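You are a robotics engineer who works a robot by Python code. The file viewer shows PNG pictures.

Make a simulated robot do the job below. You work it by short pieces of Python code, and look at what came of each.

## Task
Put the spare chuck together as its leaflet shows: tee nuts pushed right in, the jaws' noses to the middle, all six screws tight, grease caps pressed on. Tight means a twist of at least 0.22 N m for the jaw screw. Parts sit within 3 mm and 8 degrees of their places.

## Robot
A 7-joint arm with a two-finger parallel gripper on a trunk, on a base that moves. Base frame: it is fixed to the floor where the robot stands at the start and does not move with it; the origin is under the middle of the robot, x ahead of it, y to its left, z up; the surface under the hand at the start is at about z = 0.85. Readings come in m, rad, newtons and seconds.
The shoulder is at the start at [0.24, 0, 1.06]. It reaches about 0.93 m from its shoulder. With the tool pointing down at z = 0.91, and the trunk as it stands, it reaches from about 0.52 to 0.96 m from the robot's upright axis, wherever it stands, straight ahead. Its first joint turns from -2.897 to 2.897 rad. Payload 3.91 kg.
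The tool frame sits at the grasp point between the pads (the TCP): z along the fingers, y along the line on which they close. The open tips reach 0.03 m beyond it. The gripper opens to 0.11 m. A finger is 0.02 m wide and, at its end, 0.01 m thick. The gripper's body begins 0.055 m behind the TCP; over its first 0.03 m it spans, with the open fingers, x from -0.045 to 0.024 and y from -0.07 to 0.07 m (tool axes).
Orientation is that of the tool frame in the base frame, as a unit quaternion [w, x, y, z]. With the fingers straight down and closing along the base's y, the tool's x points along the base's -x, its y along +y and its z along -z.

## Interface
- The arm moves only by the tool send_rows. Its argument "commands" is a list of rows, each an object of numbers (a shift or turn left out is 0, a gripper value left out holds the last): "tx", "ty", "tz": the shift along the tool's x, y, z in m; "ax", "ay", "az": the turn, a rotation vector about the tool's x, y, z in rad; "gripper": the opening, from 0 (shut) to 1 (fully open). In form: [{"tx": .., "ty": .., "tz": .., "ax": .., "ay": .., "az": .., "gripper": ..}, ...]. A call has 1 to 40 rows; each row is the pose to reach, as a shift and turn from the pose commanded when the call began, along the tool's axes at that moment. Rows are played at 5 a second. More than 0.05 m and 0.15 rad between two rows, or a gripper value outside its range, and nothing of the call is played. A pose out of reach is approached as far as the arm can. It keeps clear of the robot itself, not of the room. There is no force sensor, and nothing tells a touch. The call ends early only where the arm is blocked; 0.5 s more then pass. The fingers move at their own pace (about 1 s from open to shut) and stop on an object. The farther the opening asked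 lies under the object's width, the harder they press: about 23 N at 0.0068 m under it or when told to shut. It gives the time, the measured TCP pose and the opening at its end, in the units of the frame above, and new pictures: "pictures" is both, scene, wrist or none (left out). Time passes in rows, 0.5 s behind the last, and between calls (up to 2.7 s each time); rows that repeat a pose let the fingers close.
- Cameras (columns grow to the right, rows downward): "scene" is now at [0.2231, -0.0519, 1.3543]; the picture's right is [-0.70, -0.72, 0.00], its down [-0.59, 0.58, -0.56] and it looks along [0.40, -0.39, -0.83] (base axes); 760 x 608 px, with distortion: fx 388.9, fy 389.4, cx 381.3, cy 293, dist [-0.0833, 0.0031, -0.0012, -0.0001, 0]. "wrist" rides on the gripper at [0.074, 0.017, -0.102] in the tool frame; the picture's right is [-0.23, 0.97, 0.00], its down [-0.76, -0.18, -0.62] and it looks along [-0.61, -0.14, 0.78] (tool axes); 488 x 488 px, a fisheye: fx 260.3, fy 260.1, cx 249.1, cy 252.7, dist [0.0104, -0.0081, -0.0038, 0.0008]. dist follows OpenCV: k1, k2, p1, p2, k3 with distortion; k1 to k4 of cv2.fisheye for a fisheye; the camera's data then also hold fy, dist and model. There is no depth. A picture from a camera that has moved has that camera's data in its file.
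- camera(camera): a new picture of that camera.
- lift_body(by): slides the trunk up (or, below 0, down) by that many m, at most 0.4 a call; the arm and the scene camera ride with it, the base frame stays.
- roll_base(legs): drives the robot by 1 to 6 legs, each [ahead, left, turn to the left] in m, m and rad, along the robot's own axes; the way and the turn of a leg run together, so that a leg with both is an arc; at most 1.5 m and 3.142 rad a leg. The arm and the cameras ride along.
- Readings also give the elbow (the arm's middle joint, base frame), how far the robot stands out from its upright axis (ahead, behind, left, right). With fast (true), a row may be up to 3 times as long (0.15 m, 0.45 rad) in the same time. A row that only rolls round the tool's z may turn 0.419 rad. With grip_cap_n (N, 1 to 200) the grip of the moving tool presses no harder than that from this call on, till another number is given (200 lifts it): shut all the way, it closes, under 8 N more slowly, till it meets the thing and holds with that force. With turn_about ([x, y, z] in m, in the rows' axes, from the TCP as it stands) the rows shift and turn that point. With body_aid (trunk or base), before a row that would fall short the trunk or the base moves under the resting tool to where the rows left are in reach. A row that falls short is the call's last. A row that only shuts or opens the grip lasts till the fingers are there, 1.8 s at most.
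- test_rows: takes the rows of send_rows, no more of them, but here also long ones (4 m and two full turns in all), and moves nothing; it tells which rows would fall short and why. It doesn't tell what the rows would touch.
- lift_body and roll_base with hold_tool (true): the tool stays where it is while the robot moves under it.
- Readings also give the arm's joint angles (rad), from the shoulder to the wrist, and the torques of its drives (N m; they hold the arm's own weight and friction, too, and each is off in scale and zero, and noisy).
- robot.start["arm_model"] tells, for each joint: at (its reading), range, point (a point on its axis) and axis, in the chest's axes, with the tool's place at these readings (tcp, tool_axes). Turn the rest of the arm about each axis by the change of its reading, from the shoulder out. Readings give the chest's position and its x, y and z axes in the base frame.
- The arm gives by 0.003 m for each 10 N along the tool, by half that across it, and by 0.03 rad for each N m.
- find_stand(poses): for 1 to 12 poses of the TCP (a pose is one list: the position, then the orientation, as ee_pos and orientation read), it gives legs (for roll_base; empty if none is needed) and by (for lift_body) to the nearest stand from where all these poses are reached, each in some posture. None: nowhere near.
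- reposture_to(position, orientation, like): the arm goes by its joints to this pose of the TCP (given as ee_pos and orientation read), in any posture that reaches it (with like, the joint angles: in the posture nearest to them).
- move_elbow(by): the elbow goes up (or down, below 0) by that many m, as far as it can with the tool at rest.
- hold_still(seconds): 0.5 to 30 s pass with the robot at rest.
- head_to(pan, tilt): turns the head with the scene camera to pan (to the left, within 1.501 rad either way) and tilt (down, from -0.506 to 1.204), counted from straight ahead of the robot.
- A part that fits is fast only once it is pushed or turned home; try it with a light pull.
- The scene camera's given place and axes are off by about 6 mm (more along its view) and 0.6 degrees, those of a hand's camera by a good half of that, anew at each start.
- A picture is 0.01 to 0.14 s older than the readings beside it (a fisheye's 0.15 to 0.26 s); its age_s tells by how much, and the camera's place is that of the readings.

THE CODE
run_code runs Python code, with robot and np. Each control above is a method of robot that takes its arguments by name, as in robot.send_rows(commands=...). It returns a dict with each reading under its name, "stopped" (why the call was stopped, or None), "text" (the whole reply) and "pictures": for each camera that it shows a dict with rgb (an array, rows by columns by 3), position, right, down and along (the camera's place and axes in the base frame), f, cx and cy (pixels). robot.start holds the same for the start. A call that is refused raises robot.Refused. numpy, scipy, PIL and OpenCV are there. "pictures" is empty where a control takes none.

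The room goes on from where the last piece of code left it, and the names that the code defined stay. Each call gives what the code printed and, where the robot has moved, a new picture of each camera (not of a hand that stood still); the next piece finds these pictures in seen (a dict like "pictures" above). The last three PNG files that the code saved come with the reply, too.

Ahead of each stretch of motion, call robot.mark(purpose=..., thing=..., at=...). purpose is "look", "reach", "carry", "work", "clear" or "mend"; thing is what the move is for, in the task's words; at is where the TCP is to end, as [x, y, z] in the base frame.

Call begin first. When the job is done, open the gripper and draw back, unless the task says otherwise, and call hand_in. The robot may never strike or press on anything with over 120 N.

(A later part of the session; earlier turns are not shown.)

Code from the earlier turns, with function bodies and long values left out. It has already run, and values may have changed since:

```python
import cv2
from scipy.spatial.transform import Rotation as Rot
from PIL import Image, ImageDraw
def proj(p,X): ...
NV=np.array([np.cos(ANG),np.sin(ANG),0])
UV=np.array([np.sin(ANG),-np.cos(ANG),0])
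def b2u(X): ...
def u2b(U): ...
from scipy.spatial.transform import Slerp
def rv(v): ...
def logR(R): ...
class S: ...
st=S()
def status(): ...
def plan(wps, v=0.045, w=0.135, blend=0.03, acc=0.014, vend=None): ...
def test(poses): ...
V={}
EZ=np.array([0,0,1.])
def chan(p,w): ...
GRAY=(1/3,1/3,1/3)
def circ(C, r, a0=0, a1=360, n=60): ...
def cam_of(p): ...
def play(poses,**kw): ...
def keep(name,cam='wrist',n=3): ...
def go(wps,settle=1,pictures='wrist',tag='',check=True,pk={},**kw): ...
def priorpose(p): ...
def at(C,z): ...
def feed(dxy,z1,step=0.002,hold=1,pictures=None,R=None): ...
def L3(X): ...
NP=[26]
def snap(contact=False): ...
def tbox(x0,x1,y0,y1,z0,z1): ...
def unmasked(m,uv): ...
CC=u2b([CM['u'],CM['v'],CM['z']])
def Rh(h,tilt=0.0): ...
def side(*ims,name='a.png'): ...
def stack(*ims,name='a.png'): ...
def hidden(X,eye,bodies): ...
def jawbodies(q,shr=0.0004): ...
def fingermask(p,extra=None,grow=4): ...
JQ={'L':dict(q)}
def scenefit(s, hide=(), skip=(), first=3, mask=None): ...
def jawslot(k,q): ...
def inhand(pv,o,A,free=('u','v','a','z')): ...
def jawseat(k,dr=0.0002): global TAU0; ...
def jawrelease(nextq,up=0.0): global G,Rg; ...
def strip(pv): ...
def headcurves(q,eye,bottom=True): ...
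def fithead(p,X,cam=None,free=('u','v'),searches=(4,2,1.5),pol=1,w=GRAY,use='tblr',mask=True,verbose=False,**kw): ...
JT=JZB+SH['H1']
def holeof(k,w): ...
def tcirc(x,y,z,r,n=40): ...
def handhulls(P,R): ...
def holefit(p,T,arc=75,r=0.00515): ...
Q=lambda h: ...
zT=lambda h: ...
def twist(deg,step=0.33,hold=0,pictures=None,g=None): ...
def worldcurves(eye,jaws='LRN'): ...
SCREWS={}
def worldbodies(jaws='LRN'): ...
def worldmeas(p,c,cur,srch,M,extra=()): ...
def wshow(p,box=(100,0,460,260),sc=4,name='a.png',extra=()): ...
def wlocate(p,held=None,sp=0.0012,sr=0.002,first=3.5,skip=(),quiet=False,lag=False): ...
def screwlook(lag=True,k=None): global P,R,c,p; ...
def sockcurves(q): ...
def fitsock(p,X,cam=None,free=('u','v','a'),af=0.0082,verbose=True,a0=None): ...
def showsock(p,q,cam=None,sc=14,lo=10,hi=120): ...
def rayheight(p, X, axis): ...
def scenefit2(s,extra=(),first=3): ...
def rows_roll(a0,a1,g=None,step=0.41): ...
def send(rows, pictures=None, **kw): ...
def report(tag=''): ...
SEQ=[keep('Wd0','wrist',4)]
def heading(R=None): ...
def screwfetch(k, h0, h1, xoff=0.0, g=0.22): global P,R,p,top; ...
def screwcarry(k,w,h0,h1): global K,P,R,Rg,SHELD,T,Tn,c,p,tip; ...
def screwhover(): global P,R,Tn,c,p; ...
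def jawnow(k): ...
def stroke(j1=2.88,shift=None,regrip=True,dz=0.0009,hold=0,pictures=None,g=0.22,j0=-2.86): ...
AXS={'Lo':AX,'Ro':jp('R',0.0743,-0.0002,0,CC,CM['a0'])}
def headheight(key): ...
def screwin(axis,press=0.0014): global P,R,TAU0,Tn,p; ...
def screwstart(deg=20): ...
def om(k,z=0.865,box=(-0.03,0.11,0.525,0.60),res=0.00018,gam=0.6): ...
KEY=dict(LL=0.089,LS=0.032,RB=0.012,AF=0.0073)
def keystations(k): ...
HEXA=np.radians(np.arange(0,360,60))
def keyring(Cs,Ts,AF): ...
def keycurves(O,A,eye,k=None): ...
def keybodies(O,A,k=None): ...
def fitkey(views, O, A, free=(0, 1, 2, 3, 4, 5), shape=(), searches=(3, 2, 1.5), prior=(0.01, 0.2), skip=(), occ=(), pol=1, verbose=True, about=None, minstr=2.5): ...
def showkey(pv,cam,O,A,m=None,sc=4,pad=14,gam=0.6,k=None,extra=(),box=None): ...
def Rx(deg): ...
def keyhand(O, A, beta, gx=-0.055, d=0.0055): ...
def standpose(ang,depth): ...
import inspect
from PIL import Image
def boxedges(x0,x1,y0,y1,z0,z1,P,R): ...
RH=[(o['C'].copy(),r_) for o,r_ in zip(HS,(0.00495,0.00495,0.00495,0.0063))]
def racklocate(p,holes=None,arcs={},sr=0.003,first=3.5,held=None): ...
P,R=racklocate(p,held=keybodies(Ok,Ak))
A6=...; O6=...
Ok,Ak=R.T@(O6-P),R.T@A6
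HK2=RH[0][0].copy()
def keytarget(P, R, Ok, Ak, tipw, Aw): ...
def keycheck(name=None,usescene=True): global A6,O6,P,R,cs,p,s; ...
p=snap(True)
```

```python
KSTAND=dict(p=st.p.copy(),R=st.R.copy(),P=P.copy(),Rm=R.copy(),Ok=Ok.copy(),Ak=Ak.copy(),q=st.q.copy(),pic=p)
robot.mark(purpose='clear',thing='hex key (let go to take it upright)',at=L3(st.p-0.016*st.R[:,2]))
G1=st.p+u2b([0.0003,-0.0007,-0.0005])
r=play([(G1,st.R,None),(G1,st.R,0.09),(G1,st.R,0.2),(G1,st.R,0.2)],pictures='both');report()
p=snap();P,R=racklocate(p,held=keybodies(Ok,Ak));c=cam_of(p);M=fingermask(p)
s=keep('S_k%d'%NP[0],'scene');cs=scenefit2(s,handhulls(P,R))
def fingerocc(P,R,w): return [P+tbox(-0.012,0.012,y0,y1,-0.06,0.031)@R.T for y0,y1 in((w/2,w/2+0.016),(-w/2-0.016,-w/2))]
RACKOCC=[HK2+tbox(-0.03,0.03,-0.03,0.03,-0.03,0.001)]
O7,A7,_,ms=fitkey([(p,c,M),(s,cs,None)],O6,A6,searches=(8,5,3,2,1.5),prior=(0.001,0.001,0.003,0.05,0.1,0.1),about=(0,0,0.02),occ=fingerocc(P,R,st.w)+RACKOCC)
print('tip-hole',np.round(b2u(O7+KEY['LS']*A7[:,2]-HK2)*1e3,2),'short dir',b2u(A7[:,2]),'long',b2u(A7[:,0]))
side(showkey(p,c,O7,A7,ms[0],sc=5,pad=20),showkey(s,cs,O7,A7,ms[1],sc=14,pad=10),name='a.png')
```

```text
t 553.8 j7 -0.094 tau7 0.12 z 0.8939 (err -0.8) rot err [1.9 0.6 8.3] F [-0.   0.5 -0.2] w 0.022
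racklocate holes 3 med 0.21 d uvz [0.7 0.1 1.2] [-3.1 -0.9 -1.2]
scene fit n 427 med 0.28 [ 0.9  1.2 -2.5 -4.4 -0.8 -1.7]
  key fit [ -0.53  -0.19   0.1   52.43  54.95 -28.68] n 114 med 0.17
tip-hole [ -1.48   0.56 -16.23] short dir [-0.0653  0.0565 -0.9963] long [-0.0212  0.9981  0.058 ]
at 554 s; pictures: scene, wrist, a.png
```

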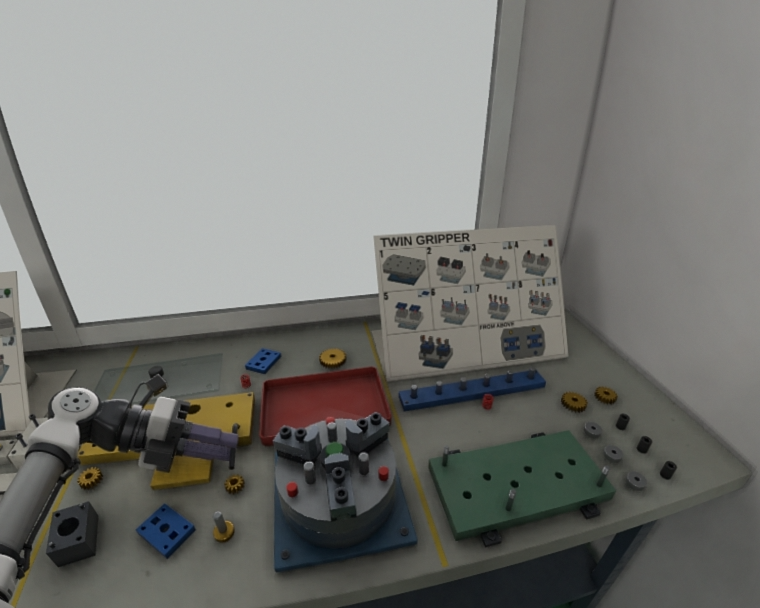

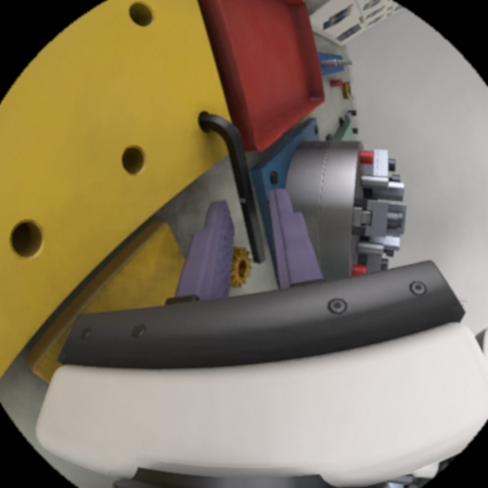

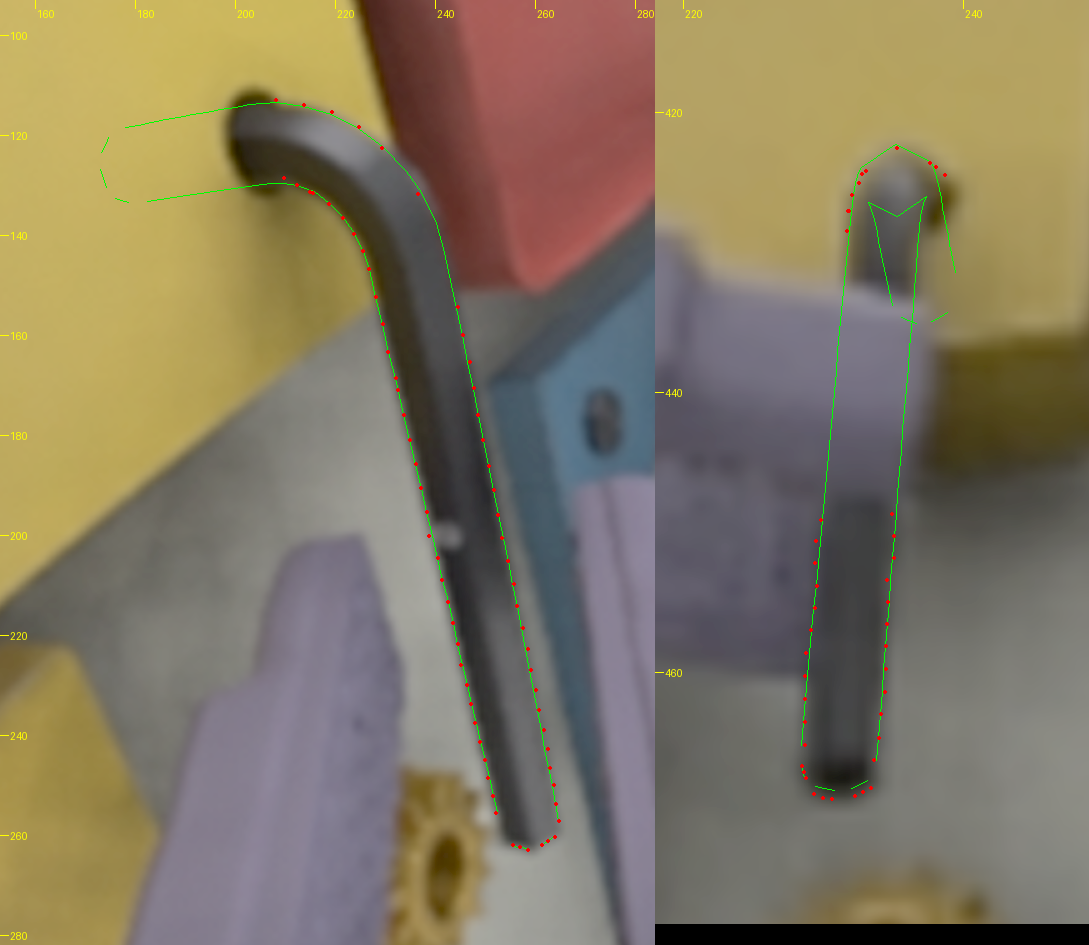

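```python
KSO,KSA=O7.copy(),A7.copy()
def uprightR(A,roll=0.0):
    x=A[:,0];y=np.cross(-EZ,x);y/=np.linalg.norm(y);R_=np.stack([x,y,np.cross(x,y)],1);return rv(roll*logR(A@R_.T))@R_
Ru=uprightR(KSA,0.4);GX_=-0.003;DZ=0.0085
Gu=KSO+GX_*Ru[:,0]-(0.030-DZ)*Ru[:,2]
off=st.p-P;print('cmd - true',b2u(off)*1e3,b2u(Gu),b2u(Ru[:,2]))
robot.mark(purpose='reach',thing='hex key (upright grip at the bend)',at=L3(Gu))
sl=Slerp([0,1],Rot.from_matrix([st.R,Ru]));Rm_=sl(0.45).as_matrix()
wps=[(st.p-0.019*st.R[:,2]+[0,0,0.002],st.R,None,0.012),(u2b([0.158,0.598,0.922])-0.03*Rm_[:,2],Rm_,0.19),(Gu-0.024*Ru[:,2]+off*[0,0,1],Ru,0.17)]
pp=plan(wps,acc=0.008,blend=0.012);print(len(pp),test(pp))
from scipy.spatial import cKDTree
Cs,_=keystations(KEY);KT=cKDTree(KSO+Cs@KSA.T)
def fingerpts(w): return np.array([[x,s_*(w/2+t),z] for s_ in(-1,1) for x in np.linspace(-0.01,0.01,5) for t in(0,0.0105) for z in np.linspace(0.01,0.03,6)])
for x in pp:
    X=x[0]-off+fingerpts(x[2]*0.11)@x[1].T;print(np.round(b2u(x[0]+0.03*x[1][:,2]),4),'gap to key %.1f'%(KT.query(X)[0].min()*1e3-4.3),'low %.4f'%X[:,2].min())
```

```text
cmd - true [ 0.39   -0.5409 -1.2775] [0.1722 0.6224 0.9074] [-0.0269  0.0574 -0.998 ]
15 every row is in reach
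[0.1686 0.5734 0.8853] gap to key 6.9 low 0.8672
[0.1606 0.5737 0.8907] gap to key 13.0 low 0.8726
[0.1581 0.5753 0.894 ] gap to key 15.8 low 0.8764
[0.1584 0.5785 0.8976] gap to key 16.7 low 0.8808
[0.1586 0.5826 0.9025] gap to key 19.2 low 0.8869
[0.1587 0.5878 0.9089] gap to key 23.6 low 0.8947
[0.1584 0.5939 0.9166] gap to key 30.3 low 0.9044
[0.1591 0.5997 0.9202] gap to key 33.8 low 0.9102
[0.1622 0.6048 0.9149] gap to key 28.9 low 0.9073
[0.1651 0.6098 0.9102] gap to key 24.4 low 0.9050
[0.1675 0.6141 0.9065] gap to key 20.4 low 0.9035
[0.1693 0.6176 0.9038] gap to key 17.2 low 0.9025
[0.1707 0.6201 0.9019] gap to key 15.3 low 0.9019
[0.1716 0.6219 0.9007] gap to key 14.1 low 0.9014
[0.1721 0.6228 0.9002] gap to key 13.6 low 0.9004
at 554 s; pictures: scene, wrist
```

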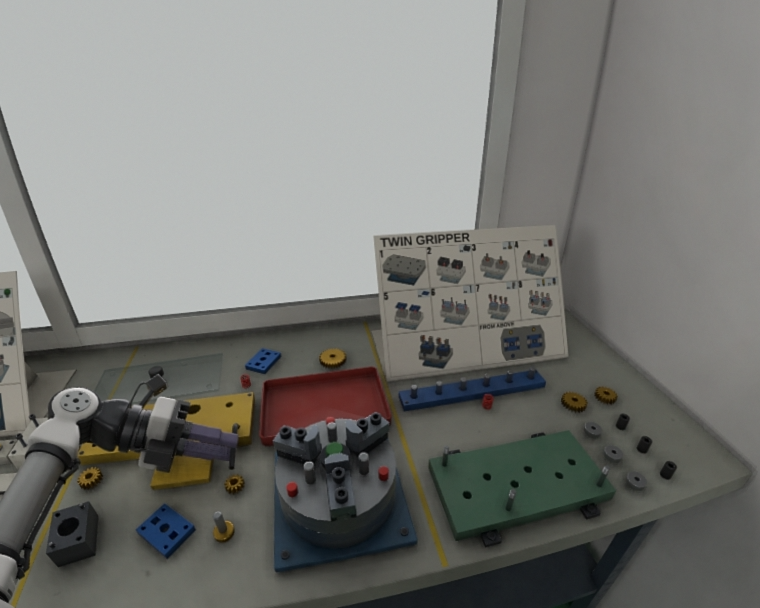

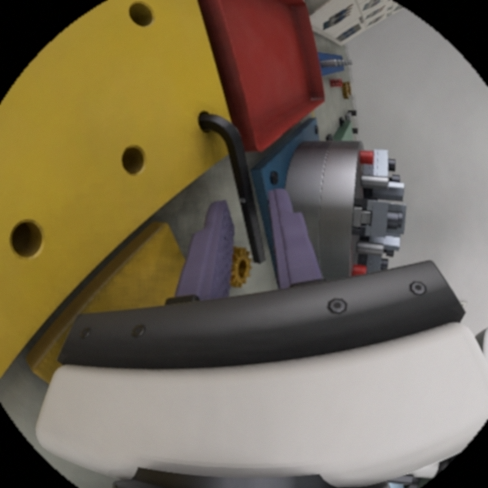

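```python
r=go(wps,settle=2,acc=0.008,blend=0.012,pictures='both');status()
TAU0=np.array(st.last['joint torques'])
p=snap();P,R=racklocate(p,held=[ (X-priorpose(p)[0])@priorpose(p)[1] for X in keybodies(KSO,KSA)]);c=cam_of(p);M=fingermask(p)
s=keep('S_k%d'%NP[0],'scene');cs=scenefit2(s,handhulls(P,R))
O8,A8,_,ms=fitkey([(p,c,M),(s,cs,None)],KSO,KSA,searches=(5,3,2,1.5),prior=(0.001,0.001,0.002,0.05,0.03,0.05),about=(0,0,0.02),occ=fingerocc(P,R,st.w)+RACKOCC)
print('tip-hole',np.round(b2u(O8+KEY['LS']*A8[:,2]-HK2)*1e3,2),'short dir',b2u(A8[:,2]),'long',b2u(A8[:,0]))
print('in tool',np.round(R.T@(O8-P)*1e3,2),np.degrees(logR(R.T@A8)))
side(showkey(p,c,O8,A8,ms[0],sc=5,pad=30,extra=[circ(*RH[0])]),showkey(s,cs,O8,A8,ms[1],sc=14,pad=10),name='a.png')
```

```text
t 557.6 stopped None | uvz [0.1741 0.6211 0.9312] err mm [-0.8 -0.9  1.1] rot mrad [-0.2 -0.7 -1.3] w 0.0189 
 q [-1.093  1.902  1.67   1.7    1.307  1.4   -0.599] base [-0.3044, -0.1305, -0.729] chest z 1.0616 elbow [0.0164 0.2875 1.1749]
racklocate holes 3 med 0.18 d uvz [0.4 0.2 1.2] [ 2.1 -0.4 -0.8]
scene fit n 421 med 0.28 [ 1.1  1.2 -2.6 -4.8 -0.2 -1. ]
  key fit [ -0.45   0.15   0.11 -13.61   9.93  -3.39] n 111 med 0.16
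tip-hole [ -1.19   0.23 -16.38] short dir [-0.052   0.0667 -0.9964] long [-0.024   0.9974  0.068 ]
in tool [ 2.11 -1.15 46.57] [ 1.3053  0.5746 -0.239 ]
at 558 s; pictures: scene, wrist, a.png
```

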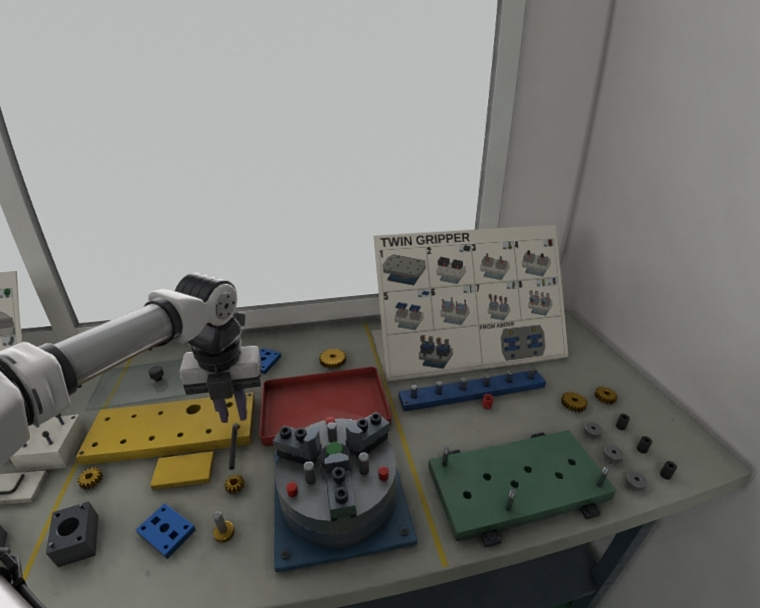

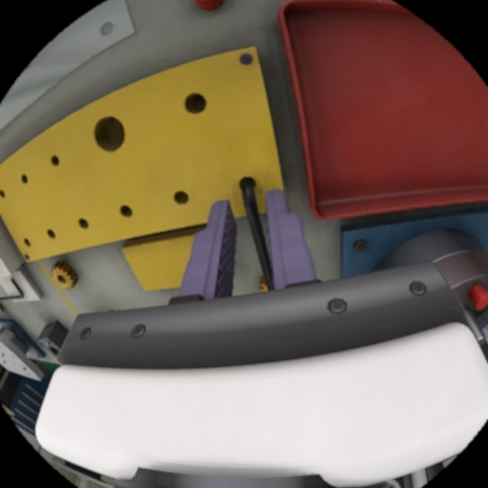

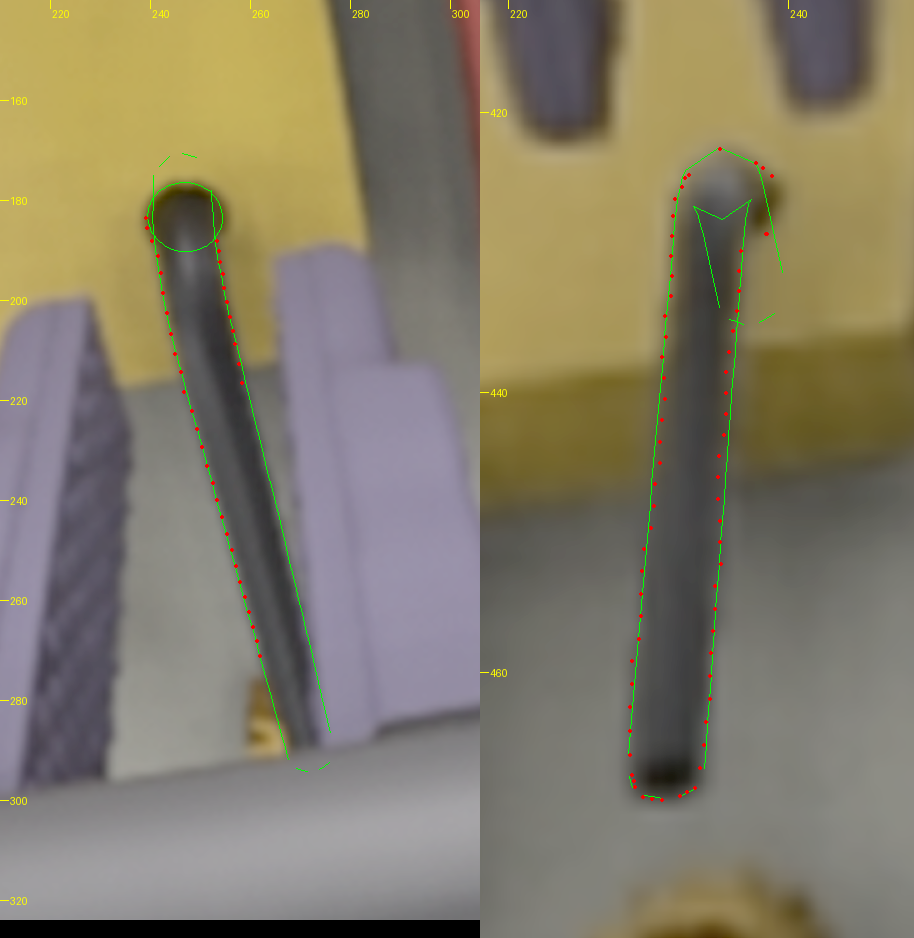

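```python
KSO,KSA=O8.copy(),A8.copy()
Ru=R@rv(logR(R.T@A8)*[0.5,0.8,1]);Gu=KSO-Ru@np.array([0.003,0,0.0215])
G1=st.p+(Gu-P);R1_=Ru@R.T@st.R
r=go([(G1,R1_,0.125,0.008)],settle=2,acc=0.006,pictures='both');report()
p=snap();P,R=racklocate(p,held=[ (X-priorpose(p)[0])@priorpose(p)[1] for X in keybodies(KSO,KSA)]);c=cam_of(p);M=fingermask(p)
print('in tool',np.round(R.T@(KSO-P)*1e3,2),np.degrees(logR(R.T@KSA)))
showkey(p,c,KSO,KSA,None,sc=5,pad=30,extra=[circ(*RH[0])]).save('a.png')
```

```text
t 559.7 j7 -0.623 tau7 0.10 z 0.9063 (err 1.3) rot err [-5.5  1.2 -3.4] F [ 0.1 -0.1 -0.3] w 0.0142
racklocate holes 4 med 0.23 d uvz [ 0.9 -0.7  1. ] [ 1.1 -0.   0.3]
in tool [ 3.62  0.27 21.46] [0.9358 0.0539 0.2224]
at 560 s; pictures: scene, wrist, a.png
```

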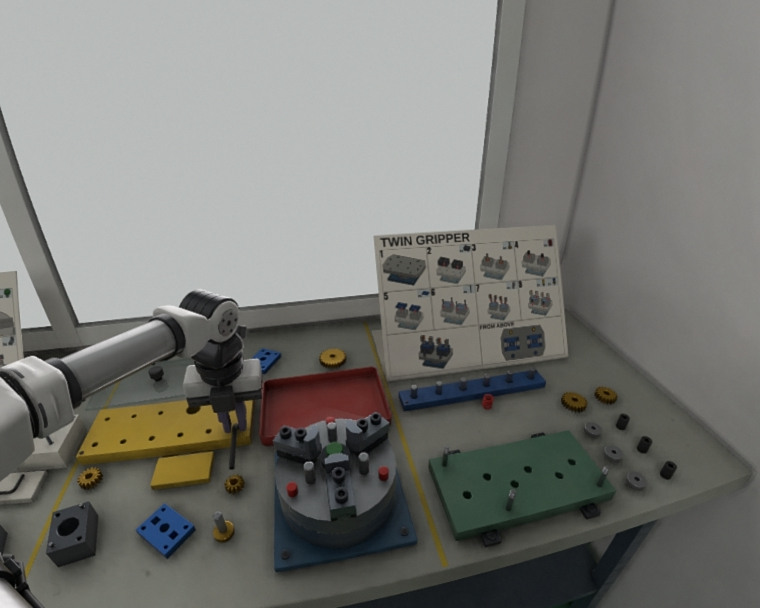

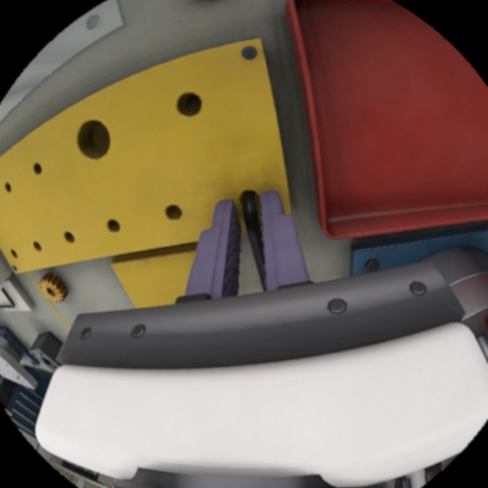

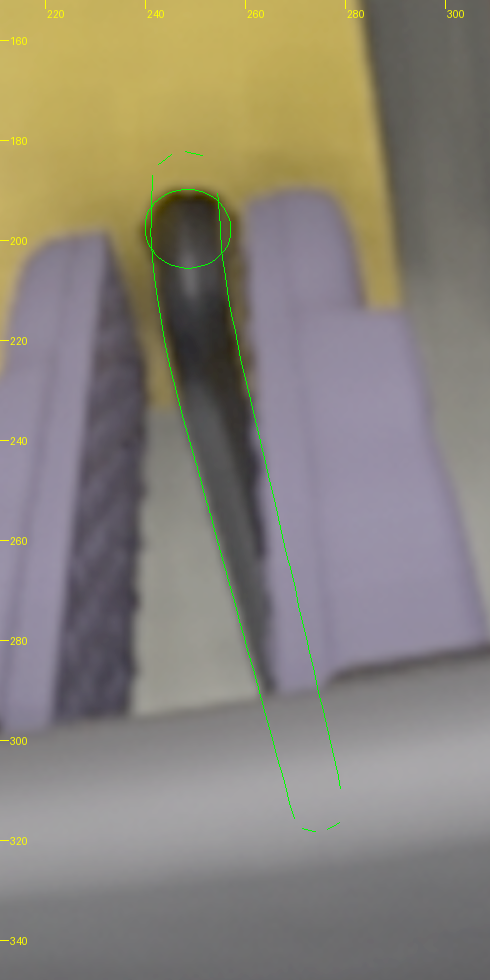

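```python
r=play([(st.p,st.R,0.0)]*3,pictures='both');report()
p=snap(True);P,R=racklocate(p,held=[ (X-P)@R for X in keybodies(KSO,KSA)]);c=cam_of(p);M=fingermask(p,grow=2)
s=keep('S_k%d'%NP[0],'scene');cs=scenefit2(s,handhulls(P,R))
O9,A9,_,ms=fitkey([(p,c,M),(s,cs,None)],KSO,KSA,searches=(3,2,1.5),prior=(0.0003,0.001,0.0005,0.03,0.01,0.03),about=(0,0,0.005),occ=fingerocc(P,R,st.w)+RACKOCC)
print('in tool',np.round(R.T@(O9-P)*1e3,2),np.degrees(logR(R.T@A9)))
KUP=dict(p=st.p.copy(),R=st.R.copy(),P=P.copy(),Rm=R.copy(),q=st.q.copy(),pic=p)
side(showkey(p,c,O9,A9,ms[0],sc=5,pad=30,extra=[circ(*RH[0])]),showkey(s,cs,O9,A9,ms[1],sc=14,pad=10),name='a.png')
for k in AXS: print(k,b2u(AXS[k]) if len(AXS[k])==3 else AXS[k],b2u(SCREWS[k]))
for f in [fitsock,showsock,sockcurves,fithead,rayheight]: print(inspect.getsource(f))
```

```text
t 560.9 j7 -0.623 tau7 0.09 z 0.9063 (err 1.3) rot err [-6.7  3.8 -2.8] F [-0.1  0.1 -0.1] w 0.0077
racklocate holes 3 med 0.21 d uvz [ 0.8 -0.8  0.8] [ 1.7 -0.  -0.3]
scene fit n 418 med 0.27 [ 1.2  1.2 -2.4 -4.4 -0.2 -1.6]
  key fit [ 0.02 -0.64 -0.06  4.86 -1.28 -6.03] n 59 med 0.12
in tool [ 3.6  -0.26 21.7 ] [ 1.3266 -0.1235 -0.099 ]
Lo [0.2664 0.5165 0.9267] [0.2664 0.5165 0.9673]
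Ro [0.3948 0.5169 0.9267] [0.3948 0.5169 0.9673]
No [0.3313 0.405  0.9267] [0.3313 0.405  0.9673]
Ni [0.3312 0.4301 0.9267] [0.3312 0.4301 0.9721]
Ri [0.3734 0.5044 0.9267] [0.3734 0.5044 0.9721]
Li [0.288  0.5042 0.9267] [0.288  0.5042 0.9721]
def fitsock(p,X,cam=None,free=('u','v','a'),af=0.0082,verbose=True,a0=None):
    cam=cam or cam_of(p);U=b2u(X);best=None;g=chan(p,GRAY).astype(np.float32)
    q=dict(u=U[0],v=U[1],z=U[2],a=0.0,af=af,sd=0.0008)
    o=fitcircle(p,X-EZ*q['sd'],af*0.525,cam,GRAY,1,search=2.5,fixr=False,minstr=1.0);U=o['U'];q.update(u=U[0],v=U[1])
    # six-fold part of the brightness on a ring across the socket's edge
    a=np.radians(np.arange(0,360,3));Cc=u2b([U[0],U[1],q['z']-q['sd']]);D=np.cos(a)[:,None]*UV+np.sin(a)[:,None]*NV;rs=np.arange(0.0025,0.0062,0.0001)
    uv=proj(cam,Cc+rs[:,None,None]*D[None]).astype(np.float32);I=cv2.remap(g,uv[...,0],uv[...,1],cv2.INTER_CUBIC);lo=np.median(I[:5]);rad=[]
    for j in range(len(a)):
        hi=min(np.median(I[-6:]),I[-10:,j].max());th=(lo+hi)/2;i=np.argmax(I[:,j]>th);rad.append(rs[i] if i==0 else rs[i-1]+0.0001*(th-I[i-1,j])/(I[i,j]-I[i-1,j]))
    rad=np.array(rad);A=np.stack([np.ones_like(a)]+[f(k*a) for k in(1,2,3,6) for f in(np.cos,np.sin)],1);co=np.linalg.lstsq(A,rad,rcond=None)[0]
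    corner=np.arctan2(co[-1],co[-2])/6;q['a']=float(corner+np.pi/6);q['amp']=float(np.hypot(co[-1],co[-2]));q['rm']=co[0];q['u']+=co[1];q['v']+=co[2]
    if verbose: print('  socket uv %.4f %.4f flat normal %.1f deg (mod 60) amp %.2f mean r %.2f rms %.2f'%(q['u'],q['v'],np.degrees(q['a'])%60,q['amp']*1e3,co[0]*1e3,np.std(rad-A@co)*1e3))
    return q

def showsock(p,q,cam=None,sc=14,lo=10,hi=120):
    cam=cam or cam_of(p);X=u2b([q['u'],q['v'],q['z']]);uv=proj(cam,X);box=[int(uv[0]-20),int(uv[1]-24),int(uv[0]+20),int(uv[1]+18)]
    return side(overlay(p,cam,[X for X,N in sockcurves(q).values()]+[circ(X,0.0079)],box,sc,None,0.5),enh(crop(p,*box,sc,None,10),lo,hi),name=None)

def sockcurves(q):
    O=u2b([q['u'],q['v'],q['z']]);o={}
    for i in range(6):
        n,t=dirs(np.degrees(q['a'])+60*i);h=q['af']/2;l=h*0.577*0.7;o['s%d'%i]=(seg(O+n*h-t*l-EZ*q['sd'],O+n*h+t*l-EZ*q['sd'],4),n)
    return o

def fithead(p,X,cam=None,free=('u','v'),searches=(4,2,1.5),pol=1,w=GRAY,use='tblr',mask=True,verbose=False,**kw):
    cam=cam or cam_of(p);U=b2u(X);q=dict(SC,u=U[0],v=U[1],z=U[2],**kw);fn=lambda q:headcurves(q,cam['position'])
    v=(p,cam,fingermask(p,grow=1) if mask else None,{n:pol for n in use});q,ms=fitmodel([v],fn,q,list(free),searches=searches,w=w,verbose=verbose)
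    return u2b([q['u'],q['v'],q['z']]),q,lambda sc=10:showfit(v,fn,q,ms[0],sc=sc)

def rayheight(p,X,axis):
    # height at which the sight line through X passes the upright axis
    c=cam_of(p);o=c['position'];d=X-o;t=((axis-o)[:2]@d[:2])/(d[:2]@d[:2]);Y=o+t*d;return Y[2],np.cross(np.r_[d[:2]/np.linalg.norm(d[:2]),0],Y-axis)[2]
at 561 s; pictures: scene, wrist, a.png
```

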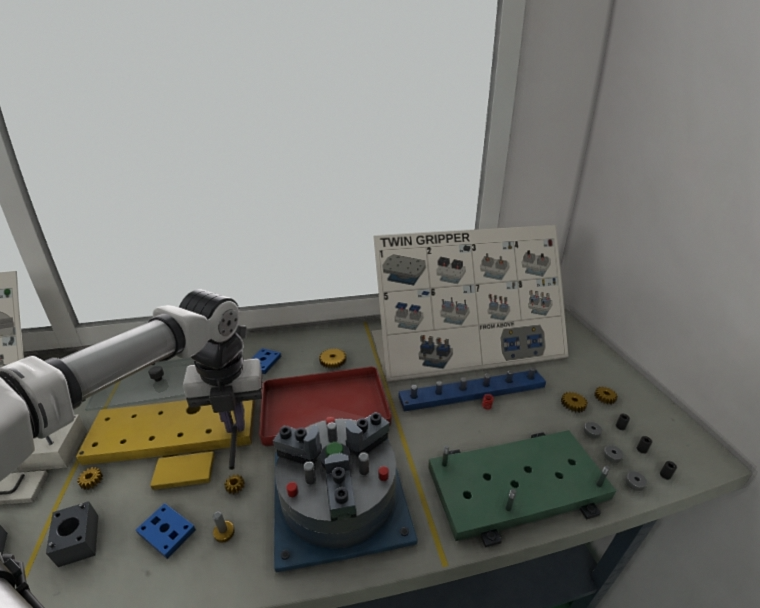

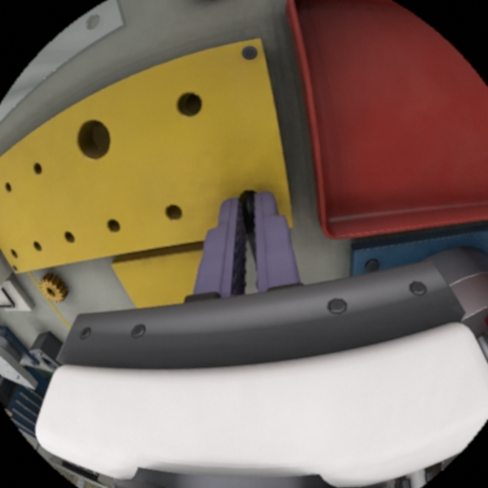

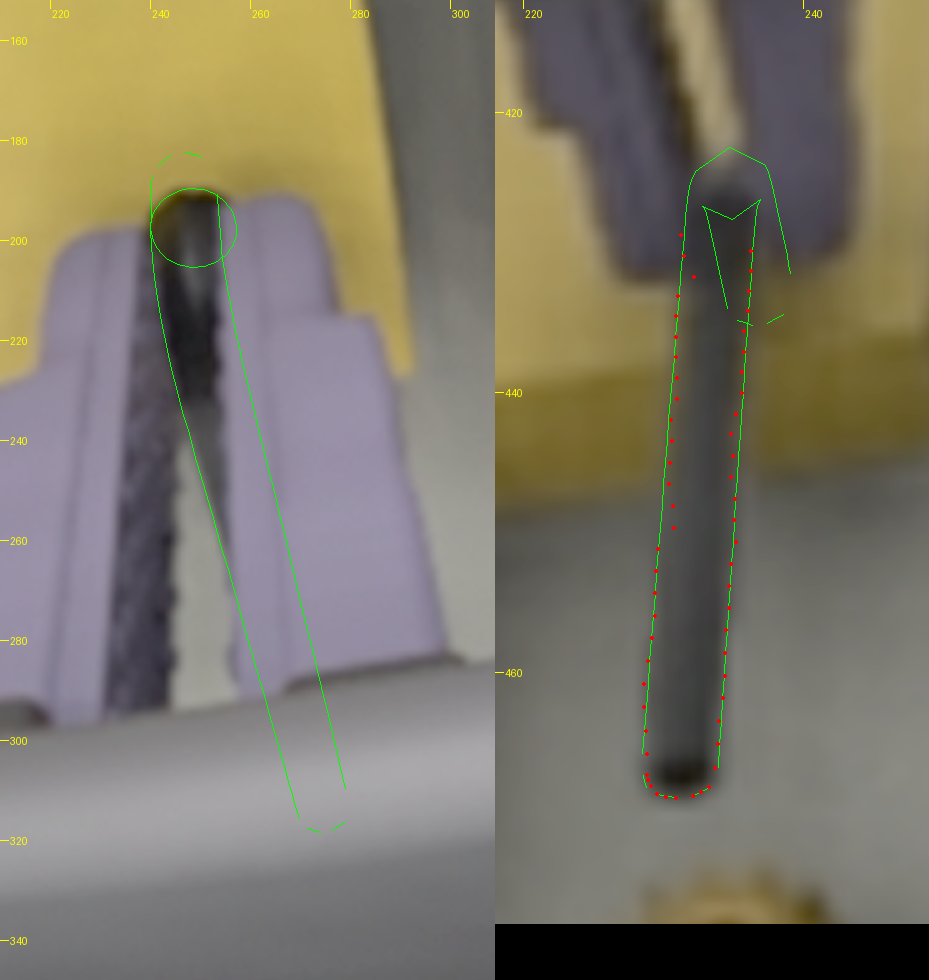

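```python
KOK=np.array([0.0036,0,0.0217]);KAK=np.eye(3)
L_=[(n,v['t'],np.round(b2u(v['tp']),3),round(heading(v['tR'])),round(v['w'],4)) for n,v in V.items() if n[0]=='W' and v.get('t',0)>470]
for x in L_: print(x)
print(SEQ if 'SEQ' in globals() else '',HEXA)
```

```text
, 1, 1],
        [0, 0, 0]],

       [[1, 1, 1],
        [1, 1, 0],
        [0, 0, 0],
        ...,
        [0, 1, 0],
        [0, 0, 0],
        [0, 0, 0]],

       ...,

       [[0, 0, 0],
        [0, 1, 1],
        [0, 0, 1],
        ...,
        [1, 1, 0],
        [0, 0, 0],
        [0, 0, 1]],

       [[0, 0, 0],
        [0, 0, 0],
        [0, 0, 0],
        ...,
        [1, 1, 1],
        [1, 1, 1],
        [0, 0, 0]],

       [[0, 0, 0],
        [0, 0, 0],
        [0, 0, 1],
        ...,
        [0, 1, 0],
        [1, 0, 0],
        [1, 1, 1]]], shape=(488, 488, 3), dtype=uint8), 'cam': 'wrist', 'tp': array([ 0.2072, -0.5418,  0.9891]), 'tR': array([[ 0.9999, -0.016 ,  0.002 ],
       [-0.016 , -0.9999,  0.004 ],
       [ 0.002 , -0.004 , -1.    ]]), 'w': 0.0154, 'tag': '', 'q': array([-1.145,  1.829,  1.342,  2.03 ,  1.239,  1.656, -1.641]), 'base': array([-0.3045, -0.1305, -0.729 ]), 'id': 122, 't': 389.5, 'f32': array([[[0.25, 0.75, 0.25],
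        [0.25, 0.5 , 0.  ],
        [0.  , 0.5 , 0.  ],
        ...,
        [0.75, 0.5 , 0.5 ],
        [0.25, 0.25, 0.25],
        [0.25, 0.25, 0.75]],

       [[0.  , 0.25, 0.  ],
        [0.25, 0.  , 0.  ],
        [0.  , 0.  , 0.  ],
        ...,
        [0.  , 0.  , 0.  ],
        [0.25, 0.75, 0.5 ],
        [0.  , 0.  , 0.  ]],

       [[0.75, 1.  , 0.5 ],
        [0.5 , 0.5 , 0.25],
        [0.25, 0.25, 0.25],
        ...,
        [0.25, 0.5 , 0.  ],
        [0.25, 0.25, 0.  ],
        [0.25, 0.25, 0.  ]],

       ...,

       [[0.  , 0.  , 0.  ],
        [0.25, 0.5 , 0.75],
        [0.25, 0.25, 0.5 ],
        ...,
        [0.75, 0.75, 0.25],
        [0.25, 0.25, 0.25],
        [0.25, 0.25, 0.5 ]],

       [[0.25, 0.  , 0.25],
        [0.  , 0.  , 0.  ],
        [0.  , 0.  , 0.  ],
        ...,
        [0.5 , 0.75, 0.5 ],
        [0.75, 0.75, 0.5 ],
        [0.25, 0.25, 0.25]],

       [[0.  , 0.  , 0.25],
        [0.  , 0.  , 0.25],
        [0.25, 0.  , 0.5 ],
        ...,
        [0.25, 0.5 , 0.25],
        [0.75, 0.25, 0.25],
        [0.75, 0.5 , 0.75]]], shape=(488, 488, 3), dtype=float32), 'cp': array([ 0.2069, -0.5411,  0.9892]), 'cR': array([[ 0.9999, -0.0144,  0.    ],
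       [-0.0144, -0.9999,  0.    ],
       [ 0.    ,  0.    , -1.    ]]), 'name': 'Wd2', 'g': 0.0, 'stand': 3}, {'position': array([ 0.261 , -0.5959,  1.0912]), 'right': array([-0.6971, -0.717 , -0.0042]), 'down': array([-0.5624,  0.5432,  0.6234]), 'along': array([-0.4447,  0.4369, -0.7819]), 'f': 260.3, 'cx': 249.1, 'cy': 252.7, 'fy': 260.1, 'dist': array([ 0.0104, -0.0081, -0.0038,  0.0008]), 'model': 'fisheye', 'age_s': 0.224, 'rgb': array([[[1, 0, 1],
        [0, 0, 0],
        [0, 0, 0],
        ...,
        [0, 0, 0],
        [1, 1, 1],
        [0, 0, 0]],

       [[0, 0, 0],
        [0, 0, 0],
        [0, 0, 0],
        ...,
        [0, 1, 1],
        [0, 1, 1],
        [0, 0, 1]],

       [[0, 0, 0],
        [0, 0, 1],
        [0, 0, 0],
        ...,
        [0, 0, 0],
        [0, 0, 0],
        [1, 0, 1]],

       ...,

       [[0, 0, 0],
        [0, 0, 0],
        [1, 1, 1],
        ...,
        [0, 0, 0],
        [0, 0, 0],
        [1, 1, 1]],

       [[1, 1, 1],
        [0, 0, 0],
        [0, 0, 0],
        ...,
        [0, 0, 0],
        [1, 1, 1],
        [0, 1, 1]],

       [[0, 0, 0],
        [0, 0, 0],
        [0, 0, 0],
        ...,
        [0, 0, 0],
        [0, 1, 0],
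        [1, 1, 1]]], shape=(488, 488, 3), dtype=uint8), 'cam': 'wrist', 'tp': array([ 0.2073, -0.5416,  0.9891]), 'tR': array([[ 0.8575, -0.5145,  0.0055],
       [-0.5145, -0.8575,  0.0047],
       [ 0.0023, -0.0068, -1.    ]]), 'w': 0.0154, 'tag': '', 'q': array([-1.126,  1.759,  1.306,  2.032,  1.285,  1.723, -1.14 ]), 'base': array([-0.3045, -0.1305, -0.729 ]), 'id': 122, 't': 390.3, 'f32': array([[[0.75, 0.25, 1.  ],
        [0.  , 0.  , 0.25],
        [0.  , 0.25, 0.25],
        ...,
        [0.25, 0.25, 0.25],
        [0.75, 0.75, 0.5 ],
        [0.25, 0.25, 0.25]],

       [[0.  , 0.  , 0.25],
        [0.  , 0.  , 0.  ],
        [0.25, 0.25, 0.  ],
        ...,
        [0.25, 0.75, 0.5 ],
        [0.25, 0.5 , 0.5 ],
        [0.25, 0.25, 0.5 ]],

       [[0.  , 0.  , 0.  ],
        [0.25, 0.25, 0.75],
        [0.25, 0.  , 0.25],
        ...,
        [0.  , 0.  , 0.  ],
        [0.  , 0.  , 0.25],
        [0.5 , 0.  , 0.5 ]],

       ...,

       [[0.25, 0.25, 0.25],
        [0.  , 0.  , 0.  ],
        [0.5 , 0.5 , 0.5 ],
        ...,
        [0.  , 0.  , 0.25],
        [0.25, 0.  , 0.25],
        [0.75, 1.  , 1.  ]],

       [[0.5 , 0.5 , 0.75],
        [0.25, 0.25, 0.25],
        [0.  , 0.  , 0.  ],
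        ...,
        [0.  , 0.  , 0.25],
        [0.5 , 0.75, 0.5 ],
        [0.25, 0.5 , 0.5 ]],

       [[0.  , 0.25, 0.25],
        [0.  , 0.  , 0.25],
        [0.25, 0.25, 0.  ],
        ...,
        [0.25, 0.25, 0.25],
        [0.25, 0.5 , 0.25],
        [0.75, 0.75, 1.  ]]], shape=(488, 488, 3), dtype=float32), 'cp': array([ 0.2069, -0.5411,  0.9892]), 'cR': array([[ 0.8587, -0.5124,  0.    ],
       [-0.5124, -0.8587,  0.    ],
       [ 0.    ,  0.    , -1.    ]]), 'name': 'Wd3', 'g': 0.0, 'stand': 3}, {'position': array([ 0.2282, -0.6151,  1.0919]), 'right': array([-0.9615, -0.2749, -0.0014]), 'down': array([-0.2158,  0.7518,  0.6232]), 'along': array([-0.1703,  0.5995, -0.7821]), 'f': 260.3, 'cx': 249.1, 'cy': 252.7, 'fy': 260.1, 'dist': array([ 0.0104, -0.0081, -0.0038,  0.0008]), 'model': 'fisheye', 'age_s': 0.223, 'rgb': array([[[0, 1, 0],
        [0, 0, 0],
        [0, 0, 0],
        ...,
        [1, 0, 0],
        [1, 0, 0],
        [1, 0, 1]],

       [[0, 0, 0],
        [0, 0, 0],
        [1, 1, 0],
        ...,
        [0, 1, 0],
        [1, 1, 0],
        [0, 0, 0]],

       [[0, 0, 0],
        [1, 1, 1],
        [0, 0, 0],
        ...,
        [0, 1, 0],
        [0, 0, 0],
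        [1, 1, 0]],

       ...,

       [[1, 0, 0],
        [1, 1, 0],
        [0, 0, 1],
        ...,
        [0, 0, 0],
        [1, 1, 1],
        [1, 0, 0]],

       [[1, 0, 0],
        [0, 1, 1],
        [0, 0, 0],
        ...,
        [1, 1, 1],
        [0, 0, 0],
        [0, 0, 0]],

       [[1, 0, 0],
        [0, 0, 0],
        [0, 0, 0],
        ...,
        [0, 0, 0],
        [1, 0, 0],
        [1, 0, 0]]], shape=(488, 488, 3), dtype=uint8), 'cam': 'wrist', 'tp': array([ 0.2074, -0.5414,  0.9891]), 'tR': array([[ 0.4875, -0.8731,  0.0007],
       [-0.8731, -0.4875, -0.0027],
       [ 0.0027,  0.0007, -1.    ]]), 'w': 0.0153, 'tag': '', 'q': array([-1.129,  1.756,  1.302,  2.033,  1.285,  1.721, -0.618]), 'base': array([-0.3044, -0.1305, -0.729 ]), 'id': 122, 't': 391.2, 'f32': array([[[0.25, 0.5 , 0.  ],
        [0.25, 0.25, 0.  ],
        [0.25, 0.25, 0.  ],
        ...,
        [0.5 , 0.25, 0.25],
        [0.5 , 0.  , 0.25],
        [0.75, 0.25, 0.5 ]],

       [[0.  , 0.25, 0.  ],
        [0.25, 0.25, 0.25],
        [0.75, 0.5 , 0.25],
        ...,
        [0.25, 0.5 , 0.25],
        [0.5 , 0.5 , 0.25],
        [0.25, 0.25, 0.25]],

       [[0.25, 0.25, 0.25],
        [0.75, 0.75, 0.5 ],
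        [0.25, 0.25, 0.  ],
        ...,
        [0.  , 0.5 , 0.  ],
        [0.  , 0.  , 0.  ],
        [0.5 , 0.5 , 0.25]],

       ...,

       [[0.5 , 0.25, 0.  ],
        [0.75, 0.5 , 0.25],
        [0.25, 0.25, 0.5 ],
        ...,
        [0.  , 0.25, 0.25],
        [0.5 , 0.5 , 0.5 ],
        [0.5 , 0.25, 0.25]],

       [[0.75, 0.25, 0.25],
        [0.25, 0.5 , 0.5 ],
        [0.  , 0.  , 0.  ],
        ...,
        [0.75, 0.5 , 0.5 ],
        [0.25, 0.  , 0.25],
        [0.25, 0.25, 0.25]],

       [[0.5 , 0.  , 0.25],
        [0.25, 0.  , 0.25],
        [0.25, 0.25, 0.25],
        ...,
        [0.  , 0.  , 0.  ],
        [0.5 , 0.25, 0.  ],
        [0.5 , 0.  , 0.  ]]], shape=(488, 488, 3), dtype=float32), 'cp': array([ 0.2069, -0.5411,  0.9892]), 'cR': array([[ 0.4875, -0.8731,  0.    ],
       [-0.8731, -0.4875,  0.    ],
       [ 0.    ,  0.    , -1.    ]]), 'name': 'Wd4', 'g': 0.0, 'stand': 3}] [0.     1.0472 2.0944 3.1416 4.1888 5.236 ]
at 561 s; pictures: none, as the robot has not moved
```

```python
for x in L_: print(x[0],x[1],x[2],x[3],x[4])
```

```text
W138 486.2 [0.332 0.405 0.99 ] 27 0.0148
W139 491.5 [0.027 0.621 0.926] 100 0.026
W140 493.7 [0.028 0.626 0.905] 100 0.0148
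W141 497.8 [0.333 0.426 1.019] 100 0.0148
W142 499.7 [0.334 0.427 1.002] 100 0.0148
W143 501.4 [0.332 0.427 0.992] 100 0.0148
W144 507.4 [-0.015  0.626  0.925] 160 0.027
W145 509.4 [-0.02   0.626  0.907] 160 0.0149
W146 513.7 [0.374 0.505 1.018] -140 0.0149
W147 515.6 [0.375 0.507 1.006] -143 0.0149
W148 517.3 [0.375 0.507 0.994] -143 0.0148
W149 523.4 [-0.069  0.634  0.927] -95 0.026
W150 525.4 [-0.069  0.631  0.906] -95 0.0152
W151 529.5 [0.284 0.503 1.019] -22 0.0152
W152 531.4 [0.282 0.507 1.005] -22 0.0152
W153 533.5 [0.283 0.505 0.993] -22 0.0152
W154 535.3 [0.283 0.508 0.993] -40 0.023
W155 540.4 [0.029 0.526 0.915] -177 0.017
W156 541.7 [0.028 0.536 0.888] -176 0.0142
W157 543.3 [0.029 0.536 0.888] -176 0.0071
W158 548.0 [0.15  0.573 0.924] -90 0.0071
W159 549.7 [0.148 0.573 0.916] -90 0.0071
W160 551.0 [0.148 0.574 0.911] -90 0.0071
W161 552.5 [0.148 0.574 0.896] -90 0.0071
W162 553.8 [0.146 0.574 0.894] -90 0.022
W163 557.6 [0.174 0.621 0.931] -89 0.0189
W164 559.7 [0.171 0.621 0.906] -88 0.0142
W165 560.9 [0.171 0.621 0.906] -88 0.0077
at 561 s; pictures: none, as the robot has not moved
```

```python
def sockmap(pv,X,half=0.011,res=0.0001):
    c=cam_of(pv);g=np.arange(-half,half,res);U_,V_=np.meshgrid(g,-g);W_=X+U_[...,None]*UV+V_[...,None]*NV
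    uv=proj(c,W_.reshape(-1,3)).reshape(*U_.shape,2).astype(np.float32);return cv2.remap(chan(pv,GRAY).astype(np.float32),uv[...,0],uv[...,1],cv2.INTER_CUBIC),uv
def visible(pv,X):
    c=cam_of(pv);Y=circ(X,0.006,n=12);uv=proj(c,Y)
    if uv.min()<3 or uv.max()>484: return False
    return unmasked(fingermask(pv,grow=1),uv).all() and not hidden(Y+[0,0,0.001],c['position'],[b for k in 'LRN' for b in jawbodies(JQ[k])]).any()
def tile(pv,X,txt=''):
    I,uv=sockmap(pv,X);n=I.shape[0];core=I[n//2-75:n//2+75,n//2-75:n//2+75];lo,hi=np.percentile(core,[1,92])
    im=Image.fromarray(np.clip((I-lo)/(hi-lo)*230,0,255).astype(np.uint8)).convert('RGB');ImageDraw.Draw(im).text((2,2),txt+' %.0f-%.0f'%(lo,hi),fill=(255,255,0));return im
since=dict(Lo=430,Ro=470,No=491,Ni=505,Ri=521,Li=535);rows=[]
for k in SCREWS:
    ims=[tile(v,SCREWS[k],k+' '+n) for n,v in V.items() if n[0]=='W' and v.get('t',0)>since[k] and np.linalg.norm((v['tp']-CC)[:2])<0.12 and visible(v,SCREWS[k])]
    print(k,len(ims))
    if ims: rows.append(side(*ims[-8:],name=None))
stack(*rows,name='b.png')
```

```text
Lo 9
Ro 3
No 3
Ni 0
Ri 0
Li 1
at 561 s; pictures: b.png
```

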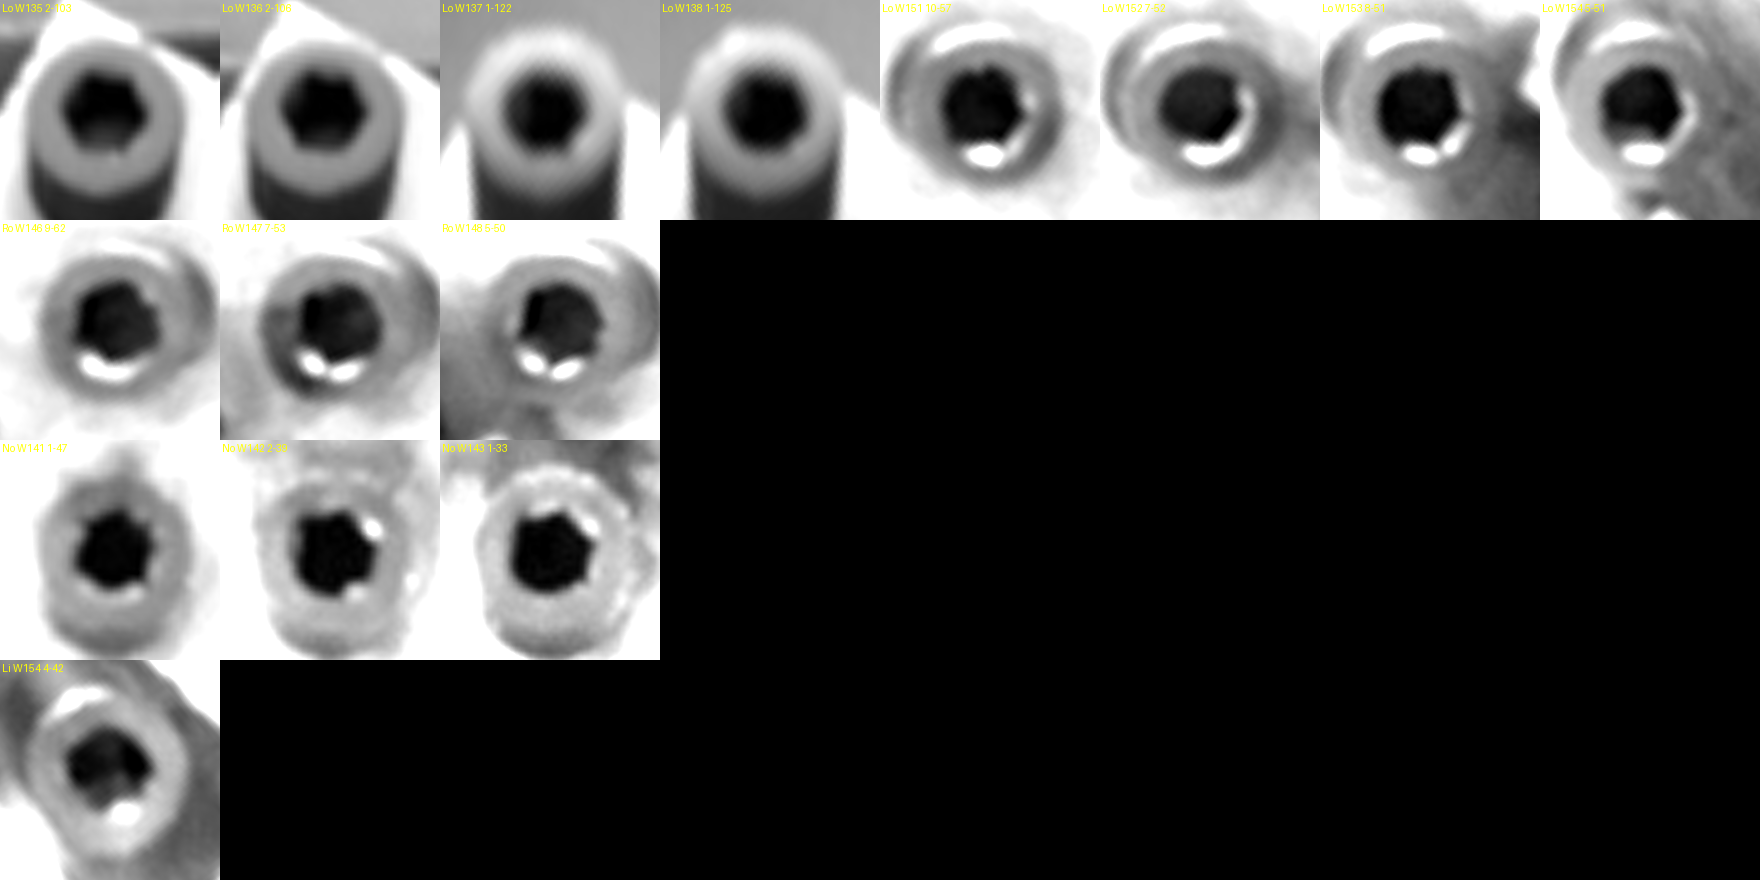

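```python
def hexbearing(pv,X):
    I,uv=sockmap(pv,X);n=I.shape[0];g=(np.arange(n)-n//2)*0.1;xx,yy=np.meshgrid(g,-g);cx=cy=0
    for it in range(4):
        r=np.hypot(xx-cx,yy-cy);hi=np.percentile(I[(r>5.3)&(r<7)],35);lo=np.percentile(I[r<3],75);D=np.clip((hi-I)/(hi-lo),0,1);D=np.clip((D-0.15)/0.7,0,1)*(r<5.8)
        cx,cy=(D*xx).sum()/D.sum(),(D*yy).sum()/D.sum()
    a=np.arctan2(yy-cy,xx-cx);z=(D*np.exp(6j*a)*(r>2.5)).sum()*0.01
    return z,np.array([cx,cy]),np.sqrt(D.sum()*0.01/0.866)
HEXC={}
for k in SCREWS:
    zs=[]
    for n,v in V.items():
        if n[0]=='W' and v.get('t',0)>since[k] and np.linalg.norm((v['tp']-CC)[:2])<0.12 and visible(v,SCREWS[k]):
            z,c_,af=hexbearing(v,SCREWS[k]);zs.append(z);print(k,n,'corner %.0f amp %.1f AF %.1f'%(np.degrees(np.angle(z))/6%60,abs(z),af),np.round(c_,1))
    if zs: HEXC[k]=np.degrees(np.angle(np.sum(zs)))/6%60
print(HEXC)
```

```text
Lo W134 corner 55 amp 1.4 AF 7.7 [-0.8  0.1]
Lo W135 corner 54 amp 1.9 AF 7.7 [-0.6 -0. ]
Lo W136 corner 55 amp 2.0 AF 7.7 [-0.6 -0. ]
Lo W137 corner 58 amp 0.9 AF 7.6 [-0.5 -0.4]
Lo W138 corner 51 amp 1.0 AF 7.5 [-0.4 -0.3]
Lo W151 corner 54 amp 1.5 AF 7.6 [-1.   0.4]
Lo W152 corner 44 amp 1.3 AF 7.5 [-1.   0.6]
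Lo W153 corner 50 amp 2.0 AF 7.7 [-1.3  0.4]
Lo W154 corner 50 amp 1.2 AF 7.3 [-0.9  0.7]
Ro W146 corner 25 amp 1.9 AF 7.8 [0.4 0.9]
Ro W147 corner 25 amp 1.7 AF 7.9 [0.4 0.6]
Ro W148 corner 19 amp 3.3 AF 7.6 [0.9 0.9]
No W141 corner 19 amp 2.5 AF 7.3 [0.4 0.1]
No W142 corner 13 amp 1.6 AF 7.7 [ 0.2 -0.2]
No W143 corner 14 amp 2.1 AF 7.8 [-0.1 -0.3]
Li W154 corner 35 amp 0.9 AF 7.8 [-0.5  0.6]
{'Lo': np.float64(52.32167049615994), 'Ro': np.float64(22.197887046726446), 'No': np.float64(15.83131718678039), 'Li': np.float64(35.2223132651351)}
at 561 s; pictures: none, as the robot has not moved
```

```python
def ktip(P,R): return P+R@(KOK+KEY['LS']*KAK[:,2])
def kpose(tipw,h):
    R_=Rh(h);return tipw-R_@(KOK+KEY['LS']*KAK[:,2]),R_
G1,R1_=kpose(at(AXS['Lo'],JT+0.010+0.012),293)
robot.mark(purpose='carry',thing='hex key to the outer left jaw screw',at=L3(G1-[0,0,0.017]))
d=-(0.6*st.R[:,2]+0.4*-EZ)
wps=[(st.p+0.024*d,st.R,None,0.008),(at(0.8*st.p+0.2*G1,1.04),Rh(280),None),(G1+[0,0,0.012],R1_,None),(G1,R1_,None,0.012)]
pp=plan(wps,acc=0.012,blend=0.02);print(len(pp),test(pp))
for x in pp: print(np.round(b2u(ktip(x[0],x[1])),4),np.round(b2u(x[0]+x[1]@(KOK-[0.0895,0,0])),3))
```

```text
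12 every row is in reach
[0.1693 0.6281 0.8607] [0.173 0.537 0.885]
[0.1696 0.6277 0.8684] [0.173 0.536 0.893]
[0.1701 0.6271 0.876 ] [0.173 0.536 0.901]
[0.1716 0.6251 0.8876] [0.176 0.534 0.913]
[0.1756 0.6203 0.9097] [0.183 0.53  0.936]
[0.1816 0.6131 0.9426] [0.192 0.523 0.971]
[0.1908 0.6024 0.9808] [0.206 0.514 1.011]
[0.2157 0.5741 0.989 ] [0.238 0.487 1.019]
[0.2403 0.5462 0.9901] [0.269 0.461 1.021]
[0.2576 0.5265 0.9909] [0.29  0.443 1.021]
[0.266  0.517  0.9886] [0.301 0.435 1.019]
[0.2664 0.5165 0.9793] [0.301 0.434 1.01 ]
at 561 s; pictures: scene, wrist
```

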